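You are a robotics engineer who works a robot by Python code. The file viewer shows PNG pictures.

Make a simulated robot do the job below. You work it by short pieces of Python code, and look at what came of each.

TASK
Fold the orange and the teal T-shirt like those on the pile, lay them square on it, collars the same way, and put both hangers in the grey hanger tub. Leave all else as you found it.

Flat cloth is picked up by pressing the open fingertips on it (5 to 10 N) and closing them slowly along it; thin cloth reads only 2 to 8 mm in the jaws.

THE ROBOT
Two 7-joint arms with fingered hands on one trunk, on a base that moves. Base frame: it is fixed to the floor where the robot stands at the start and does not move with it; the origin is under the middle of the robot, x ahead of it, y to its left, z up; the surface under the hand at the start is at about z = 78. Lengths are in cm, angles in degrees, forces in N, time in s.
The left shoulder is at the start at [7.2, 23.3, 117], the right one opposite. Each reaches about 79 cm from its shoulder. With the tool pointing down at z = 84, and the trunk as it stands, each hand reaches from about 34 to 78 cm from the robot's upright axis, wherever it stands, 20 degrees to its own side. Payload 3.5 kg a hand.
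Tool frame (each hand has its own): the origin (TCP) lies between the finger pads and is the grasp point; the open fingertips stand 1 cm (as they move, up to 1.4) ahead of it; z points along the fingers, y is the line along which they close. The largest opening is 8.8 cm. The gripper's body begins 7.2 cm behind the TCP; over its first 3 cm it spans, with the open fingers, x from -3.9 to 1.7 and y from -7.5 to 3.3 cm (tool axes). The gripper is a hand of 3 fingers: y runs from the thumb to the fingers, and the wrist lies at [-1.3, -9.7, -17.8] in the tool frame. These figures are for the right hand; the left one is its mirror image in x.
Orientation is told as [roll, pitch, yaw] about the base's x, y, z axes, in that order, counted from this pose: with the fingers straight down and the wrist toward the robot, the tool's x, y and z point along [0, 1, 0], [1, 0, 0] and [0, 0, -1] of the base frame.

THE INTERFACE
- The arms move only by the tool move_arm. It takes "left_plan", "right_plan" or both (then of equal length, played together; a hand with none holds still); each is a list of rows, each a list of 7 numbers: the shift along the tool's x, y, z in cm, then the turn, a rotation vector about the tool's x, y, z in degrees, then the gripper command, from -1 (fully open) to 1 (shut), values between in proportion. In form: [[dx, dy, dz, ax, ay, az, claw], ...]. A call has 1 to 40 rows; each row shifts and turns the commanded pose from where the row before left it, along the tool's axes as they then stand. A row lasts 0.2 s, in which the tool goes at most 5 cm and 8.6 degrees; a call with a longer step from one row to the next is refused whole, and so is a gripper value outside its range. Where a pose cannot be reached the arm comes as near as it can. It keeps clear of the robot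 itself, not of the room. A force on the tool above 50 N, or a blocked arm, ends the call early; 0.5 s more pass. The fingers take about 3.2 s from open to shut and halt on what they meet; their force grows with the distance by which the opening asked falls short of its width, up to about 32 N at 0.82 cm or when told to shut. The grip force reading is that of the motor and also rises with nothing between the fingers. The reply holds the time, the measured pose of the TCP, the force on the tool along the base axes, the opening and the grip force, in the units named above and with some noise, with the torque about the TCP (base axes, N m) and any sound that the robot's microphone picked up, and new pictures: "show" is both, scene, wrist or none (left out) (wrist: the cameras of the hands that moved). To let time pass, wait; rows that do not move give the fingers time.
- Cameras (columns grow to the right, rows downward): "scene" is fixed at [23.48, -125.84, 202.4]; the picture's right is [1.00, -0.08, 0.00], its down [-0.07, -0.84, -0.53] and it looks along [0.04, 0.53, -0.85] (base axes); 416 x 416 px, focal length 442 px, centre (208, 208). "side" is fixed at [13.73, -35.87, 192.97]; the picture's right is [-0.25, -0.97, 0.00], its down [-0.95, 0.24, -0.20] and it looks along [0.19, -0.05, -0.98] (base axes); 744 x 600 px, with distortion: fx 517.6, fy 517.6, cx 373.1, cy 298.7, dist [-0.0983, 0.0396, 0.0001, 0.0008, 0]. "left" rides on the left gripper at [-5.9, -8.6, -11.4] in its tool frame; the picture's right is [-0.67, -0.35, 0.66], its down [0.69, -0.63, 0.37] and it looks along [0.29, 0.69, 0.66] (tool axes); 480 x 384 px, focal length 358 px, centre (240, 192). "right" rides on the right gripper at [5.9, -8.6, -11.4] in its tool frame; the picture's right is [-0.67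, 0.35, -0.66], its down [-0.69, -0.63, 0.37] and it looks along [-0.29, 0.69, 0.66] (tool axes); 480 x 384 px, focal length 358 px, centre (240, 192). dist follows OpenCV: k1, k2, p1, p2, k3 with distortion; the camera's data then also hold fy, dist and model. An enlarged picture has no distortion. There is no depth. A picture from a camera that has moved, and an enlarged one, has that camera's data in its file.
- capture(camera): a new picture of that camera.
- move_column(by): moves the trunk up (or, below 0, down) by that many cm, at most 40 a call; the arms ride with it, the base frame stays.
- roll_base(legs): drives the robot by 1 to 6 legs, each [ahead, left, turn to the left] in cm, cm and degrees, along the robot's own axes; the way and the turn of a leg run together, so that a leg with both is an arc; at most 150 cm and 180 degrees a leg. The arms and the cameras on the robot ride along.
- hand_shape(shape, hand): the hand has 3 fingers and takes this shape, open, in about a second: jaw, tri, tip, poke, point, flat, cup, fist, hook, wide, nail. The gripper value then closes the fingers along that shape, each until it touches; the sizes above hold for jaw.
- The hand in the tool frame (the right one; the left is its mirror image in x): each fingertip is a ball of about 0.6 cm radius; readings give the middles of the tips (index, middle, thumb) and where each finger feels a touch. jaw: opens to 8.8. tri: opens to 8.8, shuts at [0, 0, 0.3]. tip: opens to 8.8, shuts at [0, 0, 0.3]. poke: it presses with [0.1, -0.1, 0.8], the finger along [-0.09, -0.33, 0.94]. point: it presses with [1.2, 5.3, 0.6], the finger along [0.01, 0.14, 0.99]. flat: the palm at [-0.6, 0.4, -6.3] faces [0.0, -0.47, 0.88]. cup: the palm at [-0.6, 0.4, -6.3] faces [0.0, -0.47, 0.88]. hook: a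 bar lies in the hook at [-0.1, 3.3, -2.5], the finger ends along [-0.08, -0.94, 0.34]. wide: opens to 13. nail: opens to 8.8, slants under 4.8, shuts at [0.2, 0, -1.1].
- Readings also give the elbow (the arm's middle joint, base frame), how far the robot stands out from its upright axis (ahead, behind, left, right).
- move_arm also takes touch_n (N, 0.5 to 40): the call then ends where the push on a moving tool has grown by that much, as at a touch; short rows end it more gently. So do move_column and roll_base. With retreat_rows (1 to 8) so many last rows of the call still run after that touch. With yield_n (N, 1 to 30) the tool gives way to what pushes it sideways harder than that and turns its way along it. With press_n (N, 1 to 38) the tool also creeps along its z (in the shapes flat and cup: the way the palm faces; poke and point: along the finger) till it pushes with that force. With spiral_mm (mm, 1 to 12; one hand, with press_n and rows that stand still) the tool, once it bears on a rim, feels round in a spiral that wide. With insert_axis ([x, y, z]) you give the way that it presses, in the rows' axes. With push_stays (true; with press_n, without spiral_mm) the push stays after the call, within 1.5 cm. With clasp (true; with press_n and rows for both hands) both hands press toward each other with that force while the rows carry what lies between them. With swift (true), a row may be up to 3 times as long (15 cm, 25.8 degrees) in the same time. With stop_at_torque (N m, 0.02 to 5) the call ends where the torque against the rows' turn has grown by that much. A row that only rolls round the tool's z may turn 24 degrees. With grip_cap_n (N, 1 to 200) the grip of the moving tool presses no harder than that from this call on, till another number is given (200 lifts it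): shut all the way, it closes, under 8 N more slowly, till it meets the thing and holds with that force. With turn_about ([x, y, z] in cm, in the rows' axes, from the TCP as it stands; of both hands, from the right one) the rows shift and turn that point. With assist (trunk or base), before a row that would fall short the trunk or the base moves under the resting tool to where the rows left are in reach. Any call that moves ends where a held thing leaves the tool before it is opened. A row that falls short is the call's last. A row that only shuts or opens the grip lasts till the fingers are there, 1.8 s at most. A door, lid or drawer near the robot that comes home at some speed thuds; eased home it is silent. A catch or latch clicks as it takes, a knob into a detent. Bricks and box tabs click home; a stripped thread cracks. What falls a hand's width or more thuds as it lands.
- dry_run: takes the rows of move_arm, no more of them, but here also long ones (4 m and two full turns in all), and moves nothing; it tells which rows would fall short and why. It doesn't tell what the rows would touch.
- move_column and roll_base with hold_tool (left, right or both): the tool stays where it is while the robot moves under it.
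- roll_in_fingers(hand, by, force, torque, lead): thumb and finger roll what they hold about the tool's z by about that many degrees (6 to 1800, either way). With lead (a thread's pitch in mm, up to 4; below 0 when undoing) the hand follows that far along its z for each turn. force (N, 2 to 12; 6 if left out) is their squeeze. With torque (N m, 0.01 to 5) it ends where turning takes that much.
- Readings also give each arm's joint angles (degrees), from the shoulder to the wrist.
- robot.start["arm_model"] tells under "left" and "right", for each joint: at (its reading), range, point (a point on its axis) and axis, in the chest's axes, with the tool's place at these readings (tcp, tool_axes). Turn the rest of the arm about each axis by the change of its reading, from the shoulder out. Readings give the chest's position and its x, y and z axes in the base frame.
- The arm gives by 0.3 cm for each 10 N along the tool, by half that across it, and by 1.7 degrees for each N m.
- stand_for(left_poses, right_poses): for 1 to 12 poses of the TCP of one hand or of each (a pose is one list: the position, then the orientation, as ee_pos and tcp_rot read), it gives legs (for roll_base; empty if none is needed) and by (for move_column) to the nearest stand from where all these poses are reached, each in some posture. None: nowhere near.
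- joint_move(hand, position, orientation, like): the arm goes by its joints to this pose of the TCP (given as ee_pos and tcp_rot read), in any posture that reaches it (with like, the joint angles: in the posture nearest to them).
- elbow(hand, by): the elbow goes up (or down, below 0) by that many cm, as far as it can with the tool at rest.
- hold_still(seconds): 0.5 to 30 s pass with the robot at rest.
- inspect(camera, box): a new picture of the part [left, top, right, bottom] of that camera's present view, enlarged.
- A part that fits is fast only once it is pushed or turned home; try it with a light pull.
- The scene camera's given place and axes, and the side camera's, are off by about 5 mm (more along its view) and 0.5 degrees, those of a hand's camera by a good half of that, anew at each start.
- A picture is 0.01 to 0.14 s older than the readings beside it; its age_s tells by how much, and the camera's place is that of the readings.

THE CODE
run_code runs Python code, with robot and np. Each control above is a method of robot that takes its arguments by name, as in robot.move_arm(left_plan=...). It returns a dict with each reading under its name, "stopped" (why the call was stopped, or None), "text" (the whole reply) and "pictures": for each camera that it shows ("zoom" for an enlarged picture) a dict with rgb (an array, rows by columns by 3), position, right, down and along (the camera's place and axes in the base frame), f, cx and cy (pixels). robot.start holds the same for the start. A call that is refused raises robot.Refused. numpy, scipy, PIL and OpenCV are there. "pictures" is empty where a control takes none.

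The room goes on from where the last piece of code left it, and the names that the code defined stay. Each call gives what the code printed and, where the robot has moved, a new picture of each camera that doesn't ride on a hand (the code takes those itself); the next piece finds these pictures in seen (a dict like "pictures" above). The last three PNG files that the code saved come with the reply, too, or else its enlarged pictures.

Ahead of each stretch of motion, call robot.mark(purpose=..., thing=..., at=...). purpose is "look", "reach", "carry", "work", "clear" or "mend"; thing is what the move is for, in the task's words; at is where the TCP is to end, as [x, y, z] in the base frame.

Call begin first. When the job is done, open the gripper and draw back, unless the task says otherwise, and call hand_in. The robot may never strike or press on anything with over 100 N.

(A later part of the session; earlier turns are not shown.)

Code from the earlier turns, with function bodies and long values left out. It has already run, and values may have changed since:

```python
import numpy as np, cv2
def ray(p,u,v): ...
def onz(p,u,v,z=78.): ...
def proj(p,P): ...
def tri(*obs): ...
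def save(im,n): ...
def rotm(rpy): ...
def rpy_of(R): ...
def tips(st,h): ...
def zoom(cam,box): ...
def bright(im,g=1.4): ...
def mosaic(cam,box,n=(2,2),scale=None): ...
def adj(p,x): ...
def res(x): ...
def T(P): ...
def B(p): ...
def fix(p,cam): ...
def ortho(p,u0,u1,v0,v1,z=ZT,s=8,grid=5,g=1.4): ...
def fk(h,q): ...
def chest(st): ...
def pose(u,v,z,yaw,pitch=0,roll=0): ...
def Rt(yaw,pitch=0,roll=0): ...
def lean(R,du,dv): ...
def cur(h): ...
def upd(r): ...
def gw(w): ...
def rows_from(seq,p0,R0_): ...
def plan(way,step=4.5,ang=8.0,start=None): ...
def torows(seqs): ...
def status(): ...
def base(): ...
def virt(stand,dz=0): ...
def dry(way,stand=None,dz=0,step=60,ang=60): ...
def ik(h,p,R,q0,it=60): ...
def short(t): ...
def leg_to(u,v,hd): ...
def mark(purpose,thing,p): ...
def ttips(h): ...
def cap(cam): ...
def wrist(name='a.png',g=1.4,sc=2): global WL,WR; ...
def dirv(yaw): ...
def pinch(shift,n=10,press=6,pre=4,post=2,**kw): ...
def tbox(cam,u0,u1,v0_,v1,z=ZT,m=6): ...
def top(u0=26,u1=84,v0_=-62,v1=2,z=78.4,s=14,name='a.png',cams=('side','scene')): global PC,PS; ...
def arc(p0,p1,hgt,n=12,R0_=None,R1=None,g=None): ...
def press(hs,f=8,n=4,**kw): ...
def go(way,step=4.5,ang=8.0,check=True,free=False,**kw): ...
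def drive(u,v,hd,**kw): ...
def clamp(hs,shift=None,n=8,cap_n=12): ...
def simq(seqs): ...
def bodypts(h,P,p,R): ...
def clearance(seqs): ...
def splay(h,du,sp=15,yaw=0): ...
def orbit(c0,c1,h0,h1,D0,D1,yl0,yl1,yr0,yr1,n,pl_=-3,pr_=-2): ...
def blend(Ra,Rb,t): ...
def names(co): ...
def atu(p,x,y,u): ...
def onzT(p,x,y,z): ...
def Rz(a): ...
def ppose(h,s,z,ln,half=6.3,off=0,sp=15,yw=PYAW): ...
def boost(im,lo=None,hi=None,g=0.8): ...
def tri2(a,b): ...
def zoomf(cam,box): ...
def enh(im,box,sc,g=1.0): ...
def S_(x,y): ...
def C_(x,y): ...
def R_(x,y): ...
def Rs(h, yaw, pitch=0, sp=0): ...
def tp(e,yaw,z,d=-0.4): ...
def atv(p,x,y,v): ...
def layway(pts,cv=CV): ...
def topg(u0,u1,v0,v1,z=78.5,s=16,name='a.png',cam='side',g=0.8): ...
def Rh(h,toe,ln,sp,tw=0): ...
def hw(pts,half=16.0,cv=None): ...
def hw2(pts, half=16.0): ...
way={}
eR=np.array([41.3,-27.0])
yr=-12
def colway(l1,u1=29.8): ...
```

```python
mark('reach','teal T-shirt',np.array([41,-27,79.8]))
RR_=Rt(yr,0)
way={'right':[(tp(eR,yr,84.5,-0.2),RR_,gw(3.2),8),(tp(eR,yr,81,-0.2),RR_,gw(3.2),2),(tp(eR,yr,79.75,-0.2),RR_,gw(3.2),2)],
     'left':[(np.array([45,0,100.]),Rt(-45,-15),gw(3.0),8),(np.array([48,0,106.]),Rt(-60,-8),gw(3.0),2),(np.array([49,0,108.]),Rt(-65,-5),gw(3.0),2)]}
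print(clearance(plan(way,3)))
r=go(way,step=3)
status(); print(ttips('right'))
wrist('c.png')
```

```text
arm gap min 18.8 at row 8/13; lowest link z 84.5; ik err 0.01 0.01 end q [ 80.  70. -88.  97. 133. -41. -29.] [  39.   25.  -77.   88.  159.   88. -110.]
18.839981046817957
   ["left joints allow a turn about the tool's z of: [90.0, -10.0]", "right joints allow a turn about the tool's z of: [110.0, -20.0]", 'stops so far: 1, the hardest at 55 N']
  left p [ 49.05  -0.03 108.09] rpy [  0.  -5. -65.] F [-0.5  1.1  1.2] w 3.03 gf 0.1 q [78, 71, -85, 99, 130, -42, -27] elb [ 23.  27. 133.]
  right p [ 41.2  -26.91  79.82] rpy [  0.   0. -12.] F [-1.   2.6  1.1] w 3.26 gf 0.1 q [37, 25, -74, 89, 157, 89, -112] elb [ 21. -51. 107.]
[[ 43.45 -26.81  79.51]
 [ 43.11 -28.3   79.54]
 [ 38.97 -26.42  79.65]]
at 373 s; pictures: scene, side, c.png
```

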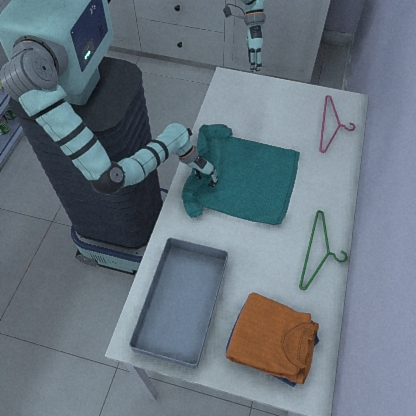

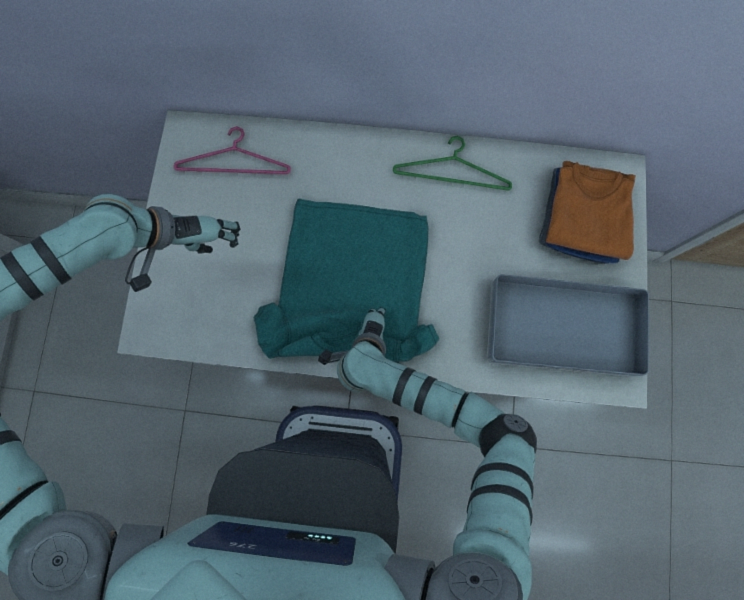

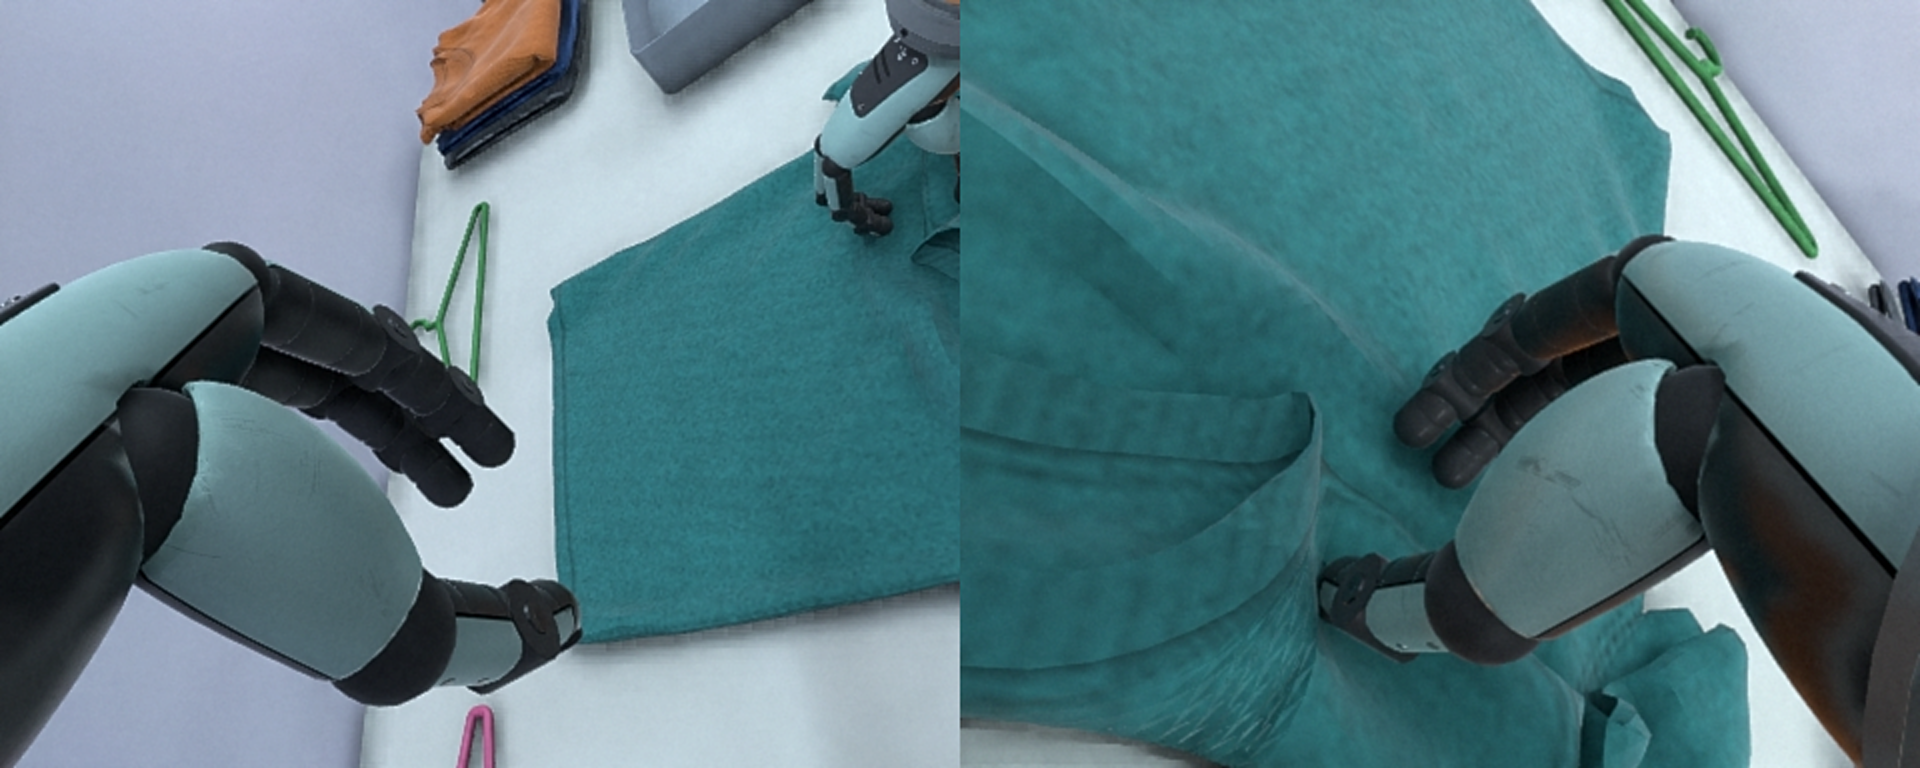

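```python
p,Ra=cur('right')
way={'right':[(p-1.4*Ra[:,1]+[0,0,-0.15],None,1.0,7),(None,None,1.0,3)]}
r=go(way,step=3,grip_cap_n=15)
status(); print(ttips('right'))
wrist('c.png')
```

```text
["right joints allow a turn about the tool's z of: [130.0, -20.0]", 'stops so far: 1, the hardest at 55 N']
  left p [ 48.99  -0.01 108.05] rpy [  0.  -5. -65.] F [-0.9  1.   0.7] w 3.03 gf 0.0 q [78, 71, -85, 99, 130, -42, -27] elb [ 23.  27. 133.]
  right p [ 39.86 -26.54  79.63] rpy [  0.   0. -12.] F [0.9 0.3 1. ] w 0.3 gf 14.9 q [32, 24, -71, 91, 152, 92, -116] elb [ 19. -51. 105.]
[[ 40.44 -26.13  79.47]
 [ 39.89 -27.48  79.51]
 [ 39.88 -26.57  79.72]]
at 376 s; pictures: scene, side, c.png
```

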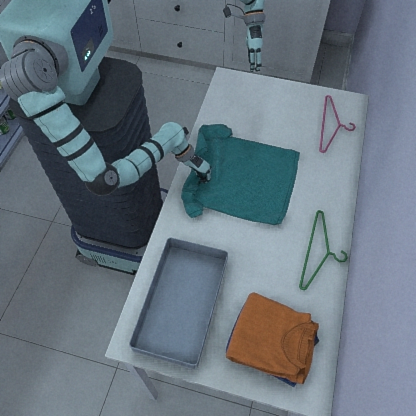

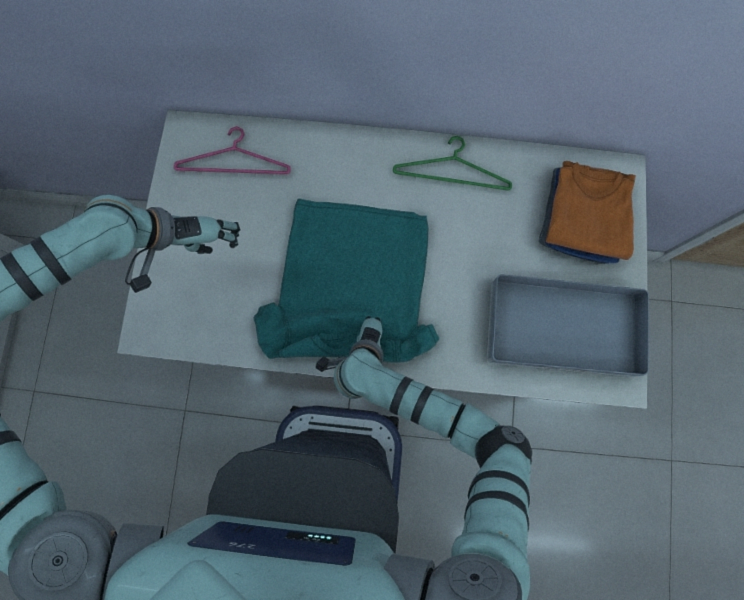

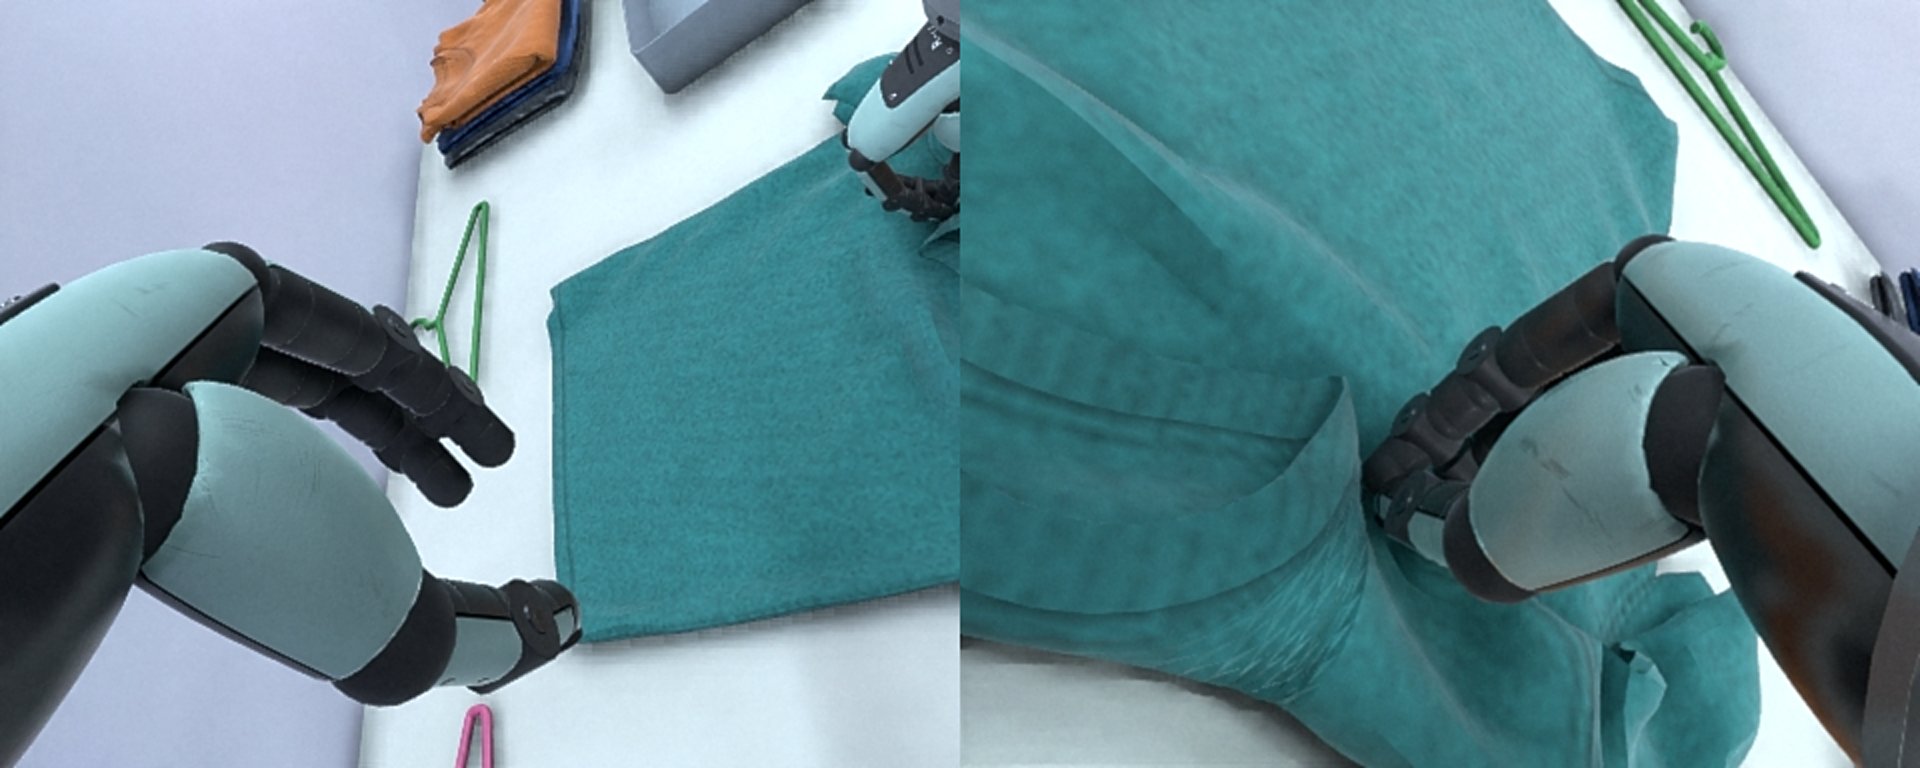

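```python
mark('work','teal T-shirt',np.array([30,-26,80]))
way={'right':[(np.array([34.8,-26.2,79.8]),Rt(-8,-8),None,4)]}
r=go(way,step=1.5,free=True)
status(); print(ttips('right'))
wrist('c.png')
ZS=topg(24,72,-45,4,s=14,name='a.png')
```

```text
["right joints allow a turn about the tool's z of: [160.0, -290.0]", 'stops so far: 1, the hardest at 55 N']
  left p [ 48.97  -0.02 108.06] rpy [  0.  -5. -65.] F [-0.8  1.1  0.7] w 3.03 gf 0.0 q [78, 71, -85, 99, 130, -42, -27] elb [ 23.  27. 133.]
  right p [ 34.8  -26.26  79.81] rpy [-0. -8. -8.] F [ 1.1 -0.3  0.2] w 0.22 gf 15.0 q [28, 26, -78, 99, 135, 97, -113] elb [ 16. -53. 104.]
[[ 35.41 -26.08  79.54]
 [ 34.92 -27.21  79.73]
 [ 34.84 -26.36  79.87]]
at 377 s; pictures: scene, side, c.png, a.png
```

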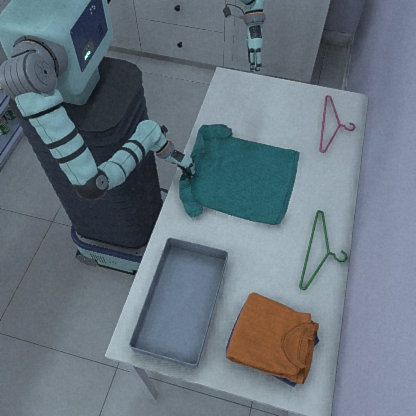

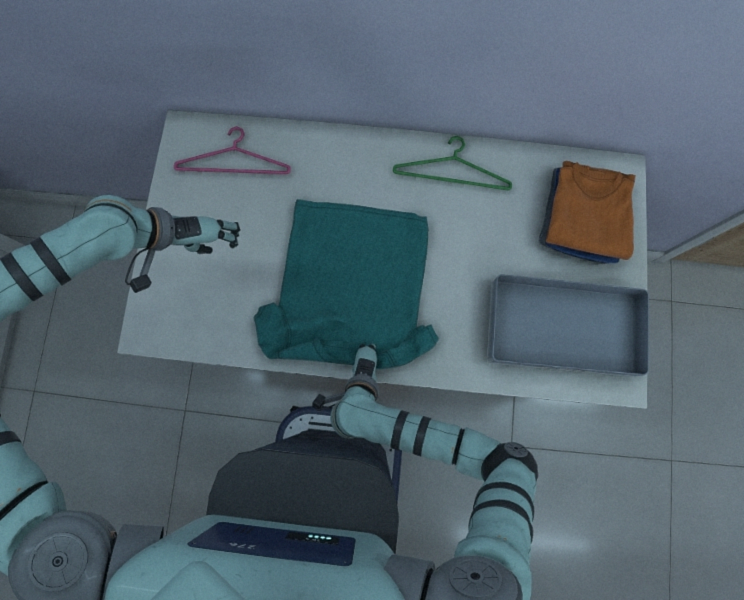

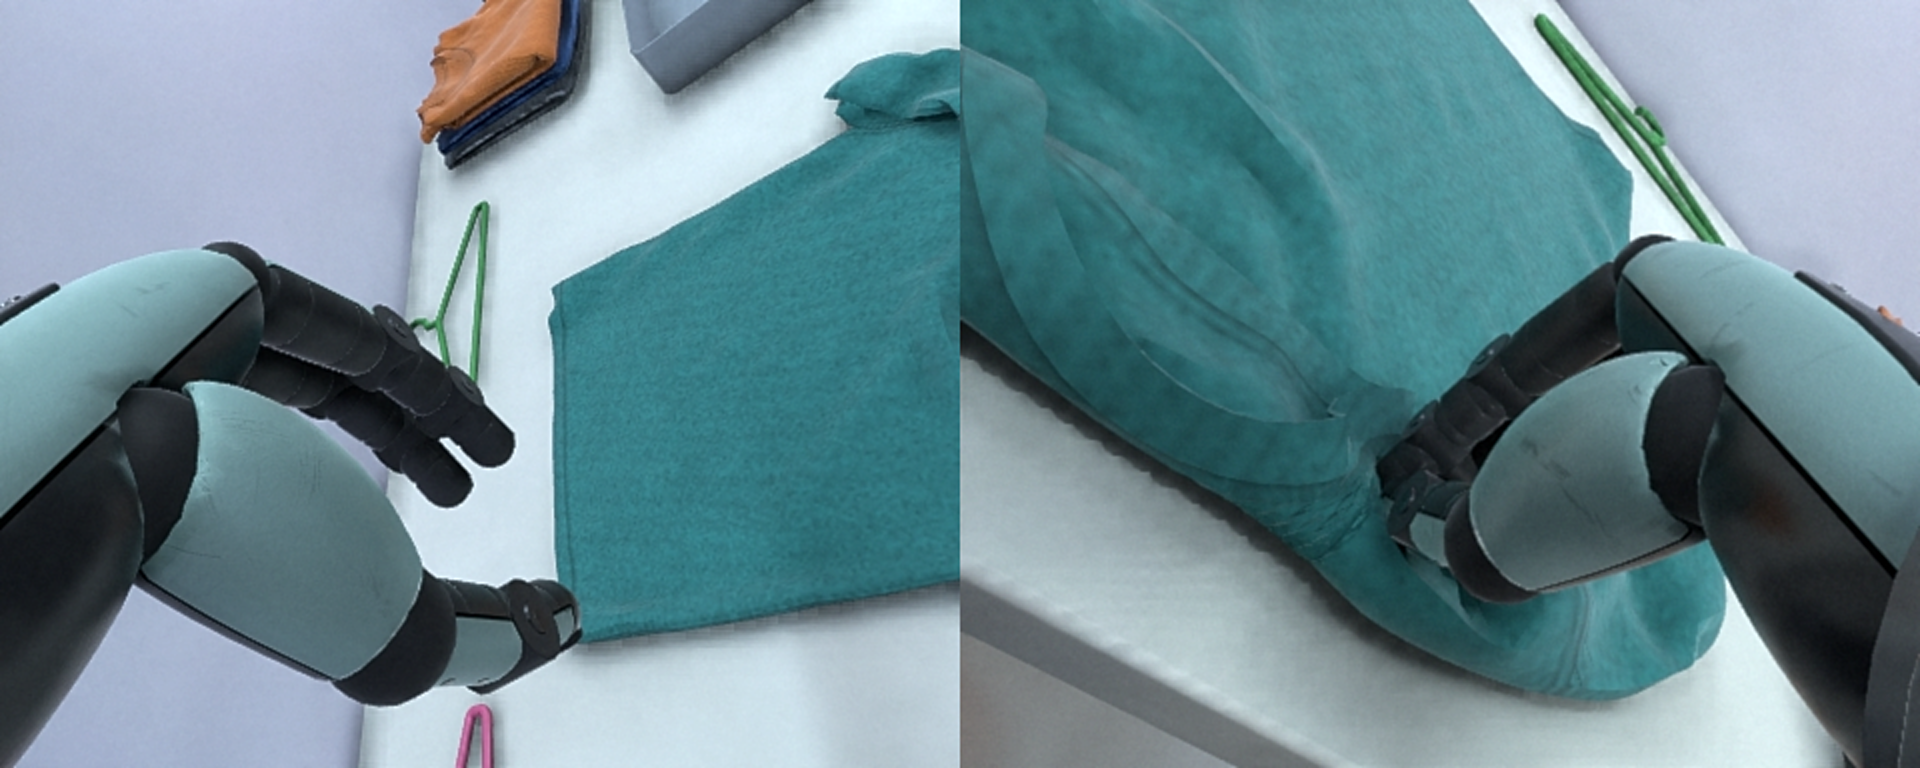

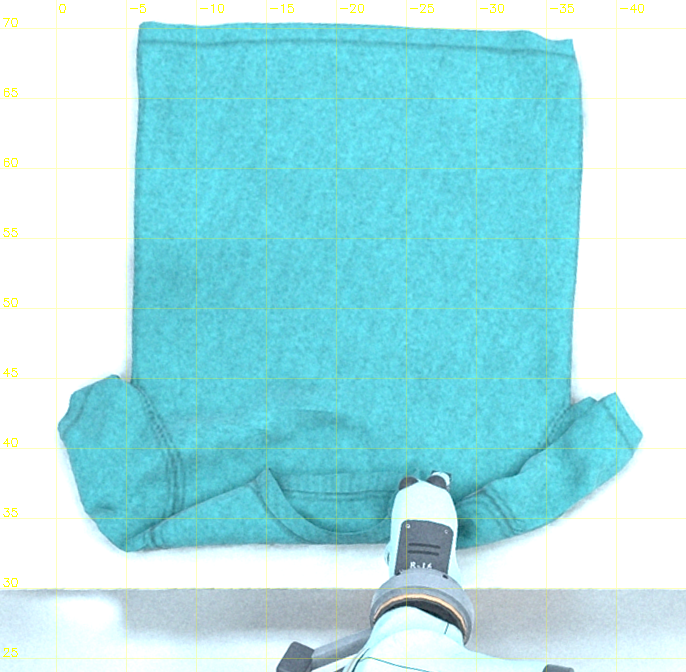

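```python
way={'right':[(np.array([31.5,-25.4,79.7]),Rt(-6,-12),None,3),(np.array([28.3,-25,79.7]),Rt(-5,-12),None,3)]}
print(short(dry(way,step=1.5,ang=8)))
r=go(way,step=1.5,free=True)
status(); print(ttips('right'))
wrist('c.png')
ZS=topg(22,72,-45,4,s=14,name='a.png')
```

```text
every row is in reach
   ["right joints allow a turn about the tool's z of: [100.0, -220.0]", 'stops so far: 1, the hardest at 55 N']
  left p [ 48.99  -0.01 108.05] rpy [  0.  -5. -65.] F [-0.8  0.5  0.9] w 3.03 gf 0.1 q [78, 71, -85, 99, 130, -42, -27] elb [ 23.  27. 133.]
  right p [ 28.28 -24.96  79.7 ] rpy [  0. -12.  -5.] F [-1.1  0.3 -0.5] w 0.22 gf 14.8 q [22, 25, -85, 104, 120, 104, -113] elb [ 13. -53. 103.]
[[ 28.89 -24.74  79.47]
 [ 28.45 -25.9   79.63]
 [ 28.32 -25.05  79.76]]
at 379 s; pictures: scene, side, c.png, a.png
```

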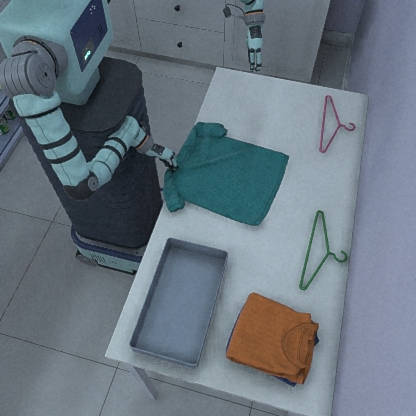

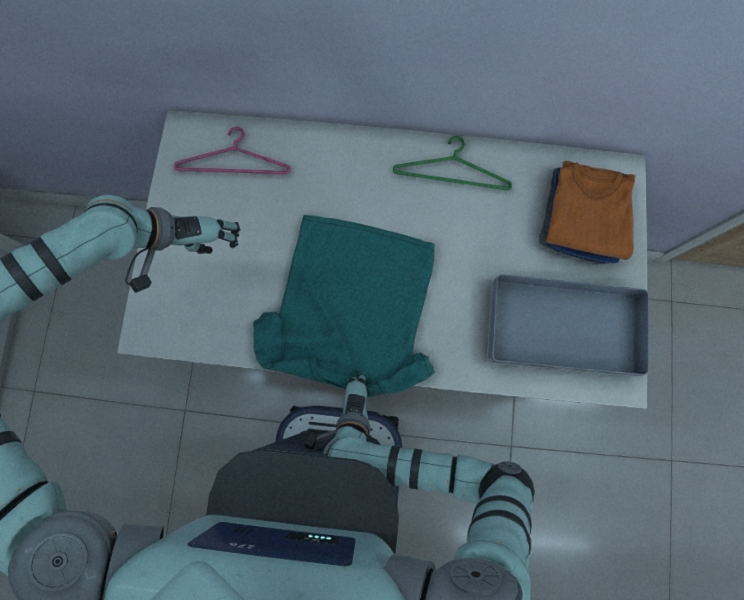

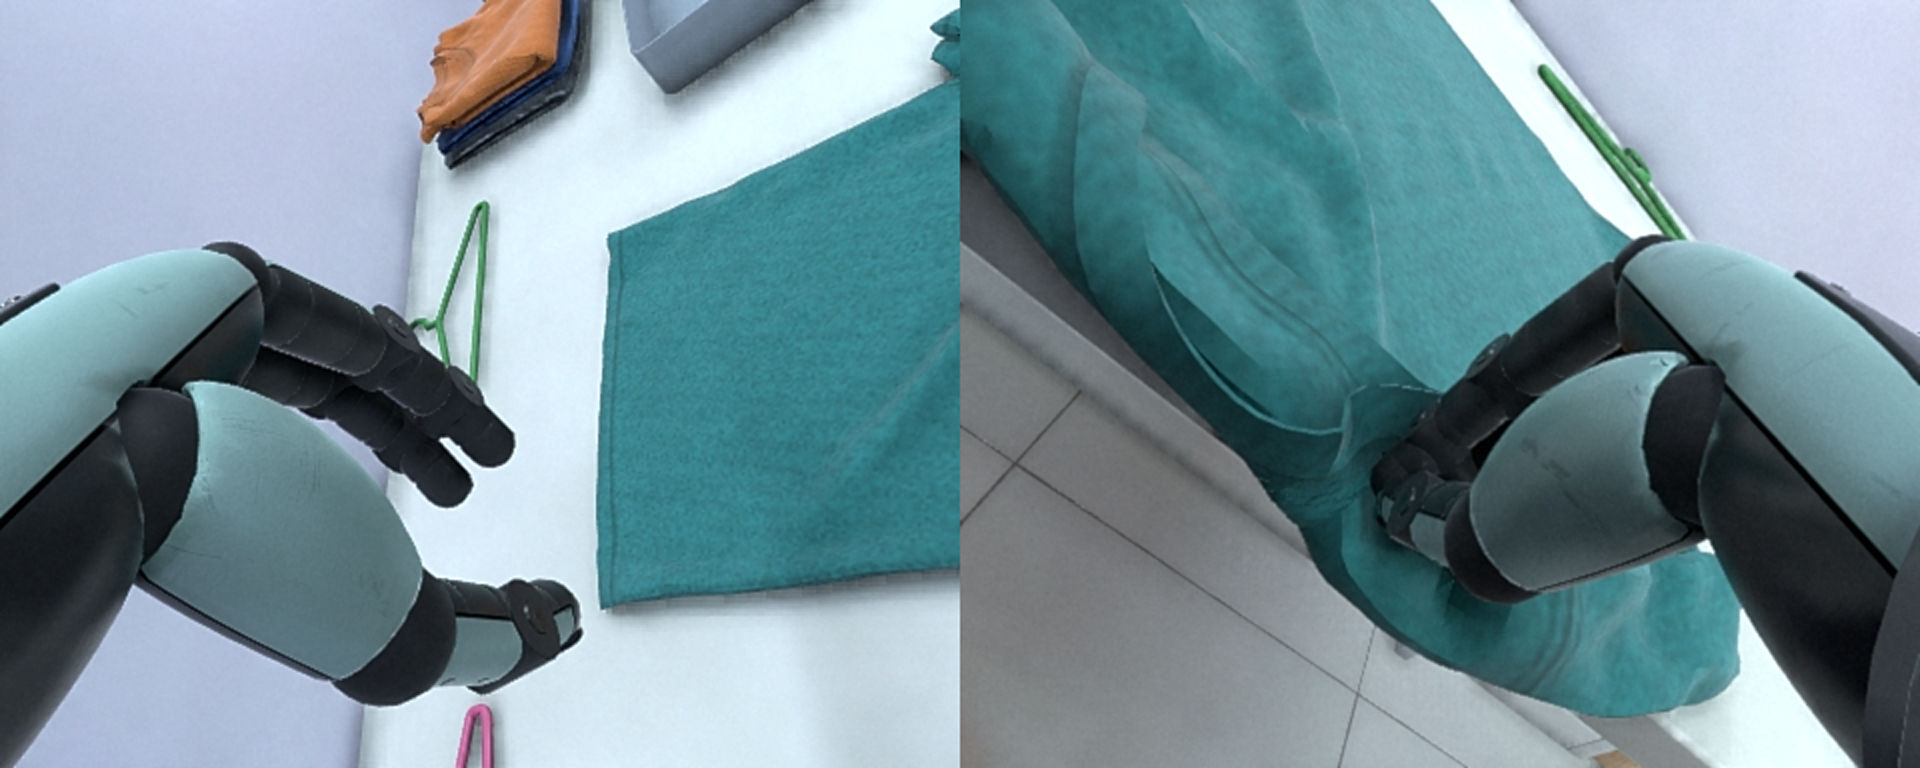

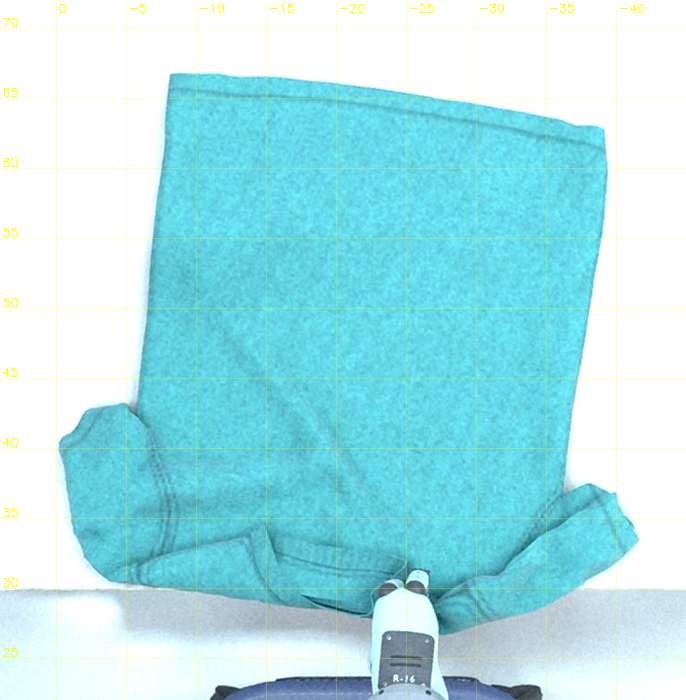

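```python
p,Ra=cur('right')
RS=Rt(84,0)
def strokeway(u1):
  return {'right':[(p+[0,0,0.3],None,gw(3.5),6),(p+[1.5,0,5],Rt(15,-8),gw(6),4),(np.array([37.3,-20.0,83]),RS,gw(8.0),9),(np.array([37.0,-20.1,79.6]),RS,gw(8.0),2),(np.array([30,-20.7,79.5]),RS,None,4),(np.array([u1,-21.1,78.8]),RS,None,3)],
          'left':[(np.array([50,-5,98.]),Rt(-65,-4),gw(2),6),(np.array([51,-12,90.]),Rt(-65,-4),gw(2),4),(np.array([52,-19,82.]),Rt(-65,-4),gw(2),9),(np.array([52,-19,79.4]),Rt(-65,-4),gw(2),2),(None,None,None,4),(None,None,None,3)]}
for u1 in (27,25,23):
    print(u1,short(dry(strokeway(u1),step=4,ang=8))[:300])
print(clearance(plan(strokeway(25),4)))
ZC=topg(22,45,-45,4,s=20,name='b.png',cam='scene')
ZS=topg(22,45,-45,4,s=20,name='a.png')
```

```text
27 every row is in reach
25 every row is in reach
23 every row is in reach
arm gap min 3.2 at row 19/28; lowest link z 83.5; ik err 0.02 0.02 end q [ 56.   9. -77.  31. 123. -33. -55.] [  72.   23. -130.  100.  154.   25.  -90.]
3.229548377098201
at 379 s; pictures: scene, side, b.png, a.png
```

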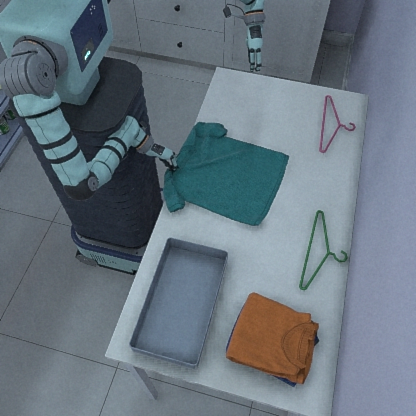

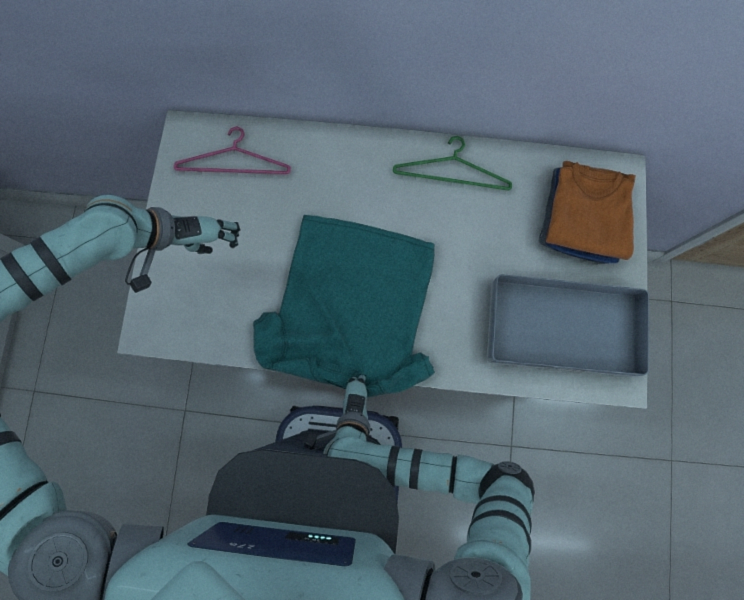

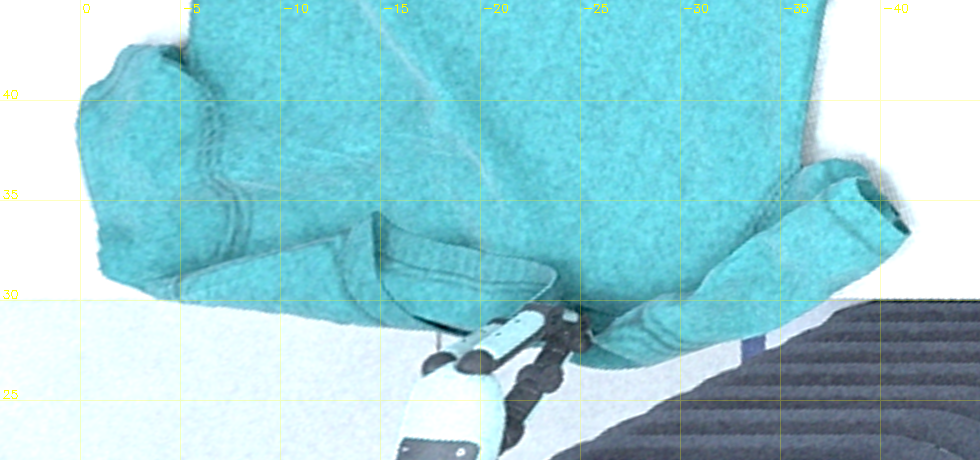

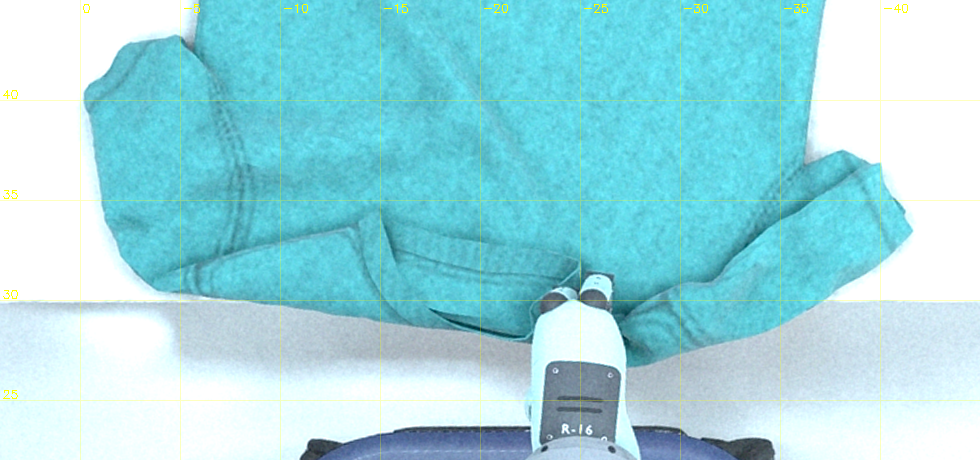

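```python
mark('mend','teal T-shirt',np.array([37,-20,79.6]))
RP=Rt(-65,-4)
way={'right':[(p+[0,0,0.3],None,gw(3.5),6),(p+[1.5,0,5],Rt(15,-8),gw(6),4),(np.array([37.3,-20.0,83]),RS,gw(8.0),9),(np.array([37.0,-20.0,80.6]),RS,gw(8.0),2)],
     'left':[(np.array([50,-5,98.]),RP,gw(2),6),(np.array([51,-11,90.]),RP,gw(2),4),(np.array([51.5,-17,82.]),RP,gw(2),9),(np.array([51.5,-17,79.45]),RP,gw(2),2)]}
print(clearance(plan(way,4)))
r=go(way,step=4)
r=press(['left'],10,push_stays=True)
status(); print(ttips('right'))
wrist('c.png')
ZC=topg(22,45,-45,4,s=20,name='b.png',cam='scene')
ZS=topg(22,45,-45,4,s=20,name='a.png')
```

```text
arm gap min 4.7 at row 19/21; lowest link z 84.2; ik err 0.01 0.02 end q [ 55.  15. -80.  39. 122. -31. -52.] [  75.   23. -123.   81.  161.   -2.  -81.]
4.698989622004355
   ["left joints allow a turn about the tool's z of: [10.0, -10.0]", "right joints allow a turn about the tool's z of: [40.0, -100.0]", 'stops so far: 1, the hardest at 55 N']
  left p [ 51.55 -17.01  79.21] rpy [ -0.  -4. -65.] F [-1.6  1.8  9.5] w 2.11 gf 0.1 q [55, 15, -78, 40, 119, -31, -50] elb [ 27.   6. 112.]
  right p [ 36.96 -20.13  80.56] rpy [ 0. -0. 84.] F [-0.6  1.9  0. ] w 8.1 gf 0.0 q [76, 24, -123, 82, 158, -1, -79] elb [ 32. -46. 122.]
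[[ 36.84 -15.59  80.18]
 [ 38.36 -15.77  80.11]
 [ 36.46 -24.7   80.31]]
at 385 s; pictures: scene, side, c.png, b.png, a.png
```

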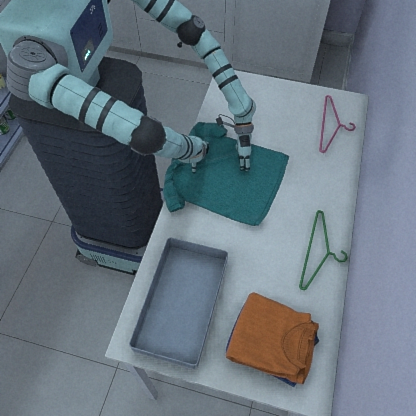

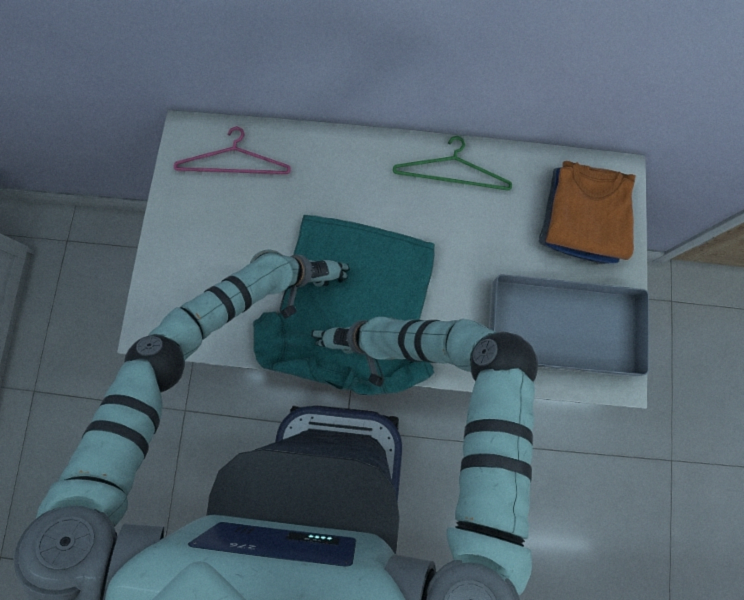

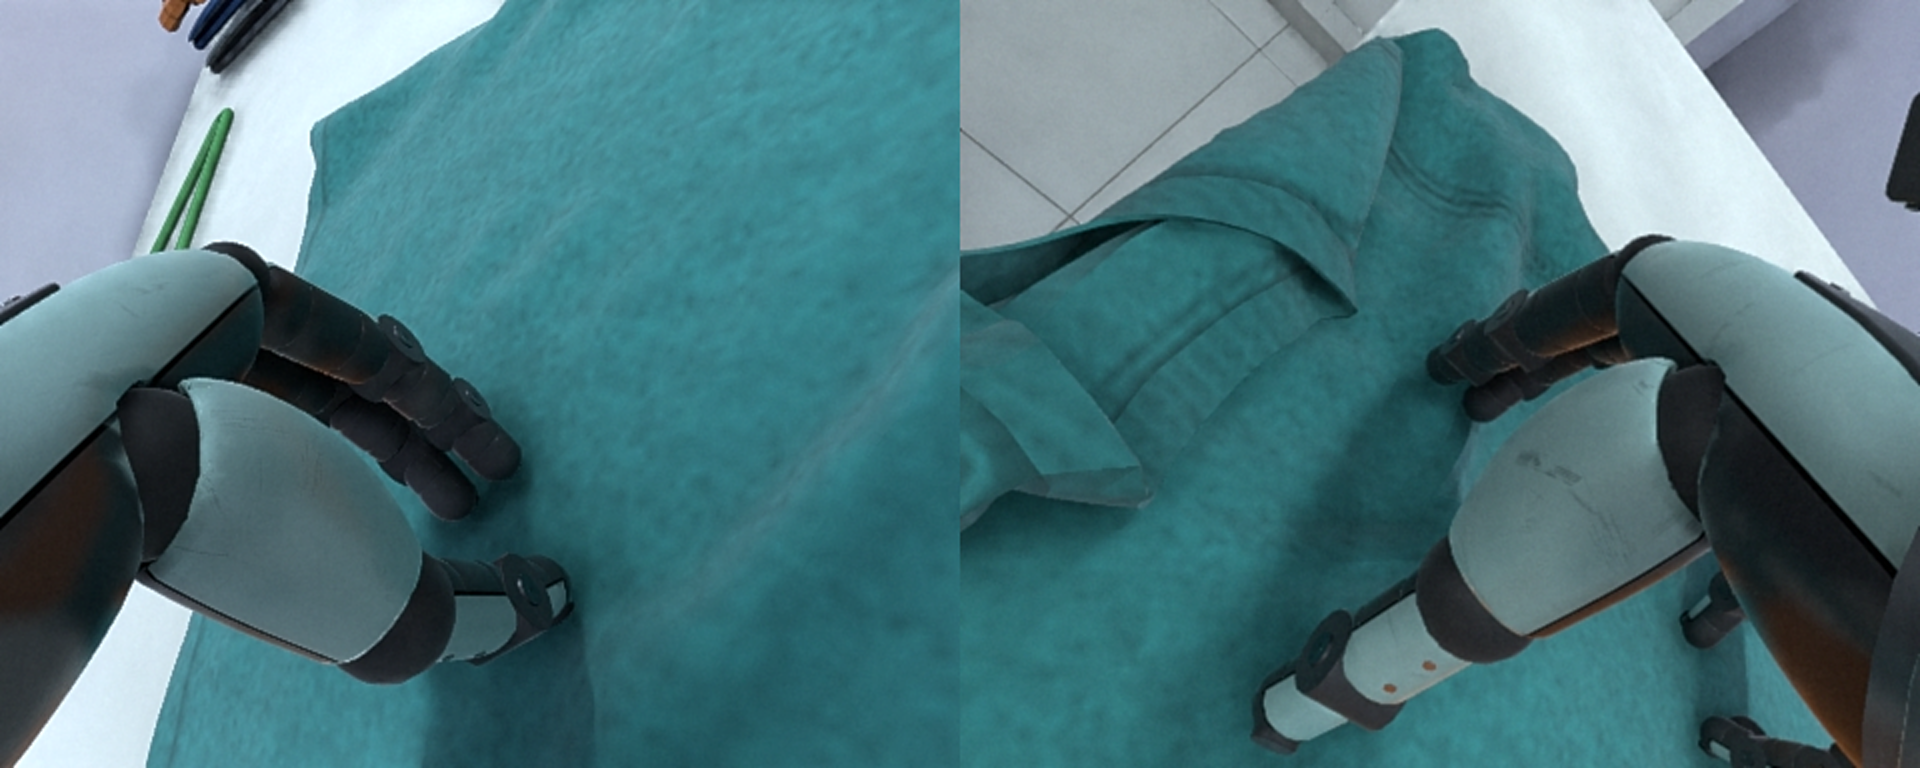

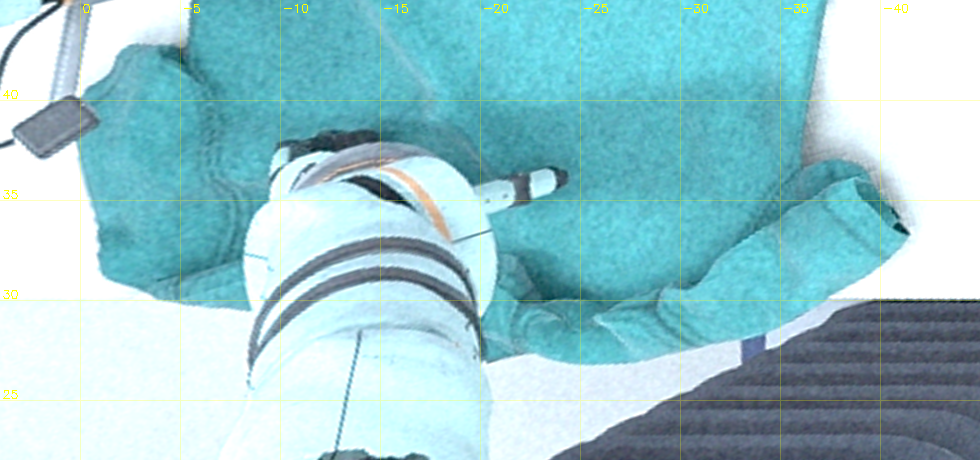

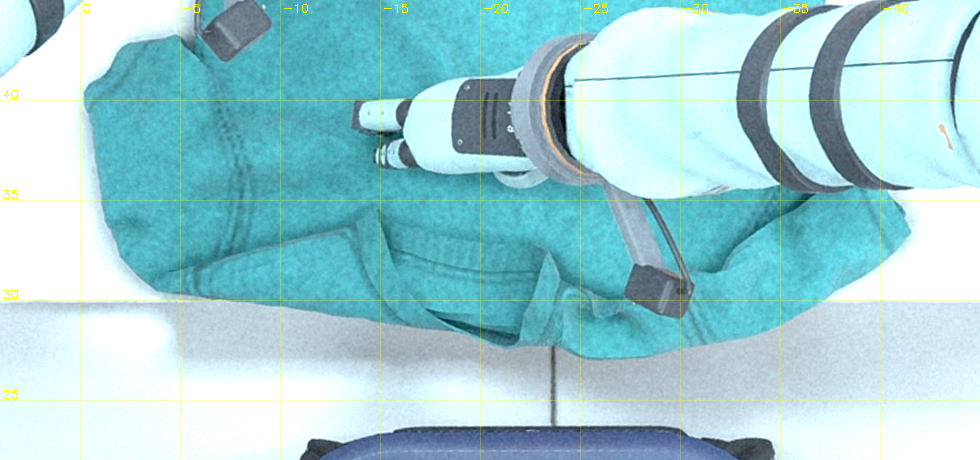

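```python
mark('work','teal T-shirt',np.array([23,-20,77.8]))
way={'right':[(np.array([36.3,-19.2,79.5]),RS,None,2),(np.array([30,-19.6,79.5]),RS,None,5),(np.array([26.5,-20,78.9]),RS,None,3),(np.array([23.3,-20.3,77.8]),RS,None,3)]}
r=go(way,step=1.5)
status(); print(ttips('right'))
wrist('c.png')
ZC=topg(18,45,-45,4,s=20,name='b.png',cam='scene')
ZS=topg(18,45,-45,4,s=20,name='a.png')
```

```text
["right joints allow a turn about the tool's z of: [280.0, -290.0]", 'stops so far: 1, the hardest at 55 N']
  left p [ 51.54 -17.12  79.02] rpy [ -0.  -4. -65.] F [-1.2 -0.   9.9] w 1.55 gf 0.9 q [54, 15, -78, 40, 119, -31, -51] elb [ 27.   6. 112.]
  right p [ 23.3  -20.3   77.79] rpy [-0.  0. 84.] F [-0.8  1.5  1.4] w 8.1 gf 0.1 q [75, 16, -136, 101, 146, 32, -79] elb [ 32. -43. 120.]
[[ 23.18 -15.77  77.38]
 [ 24.7  -15.94  77.33]
 [ 22.8  -24.87  77.57]]
at 389 s; pictures: scene, side, c.png, b.png, a.png
```

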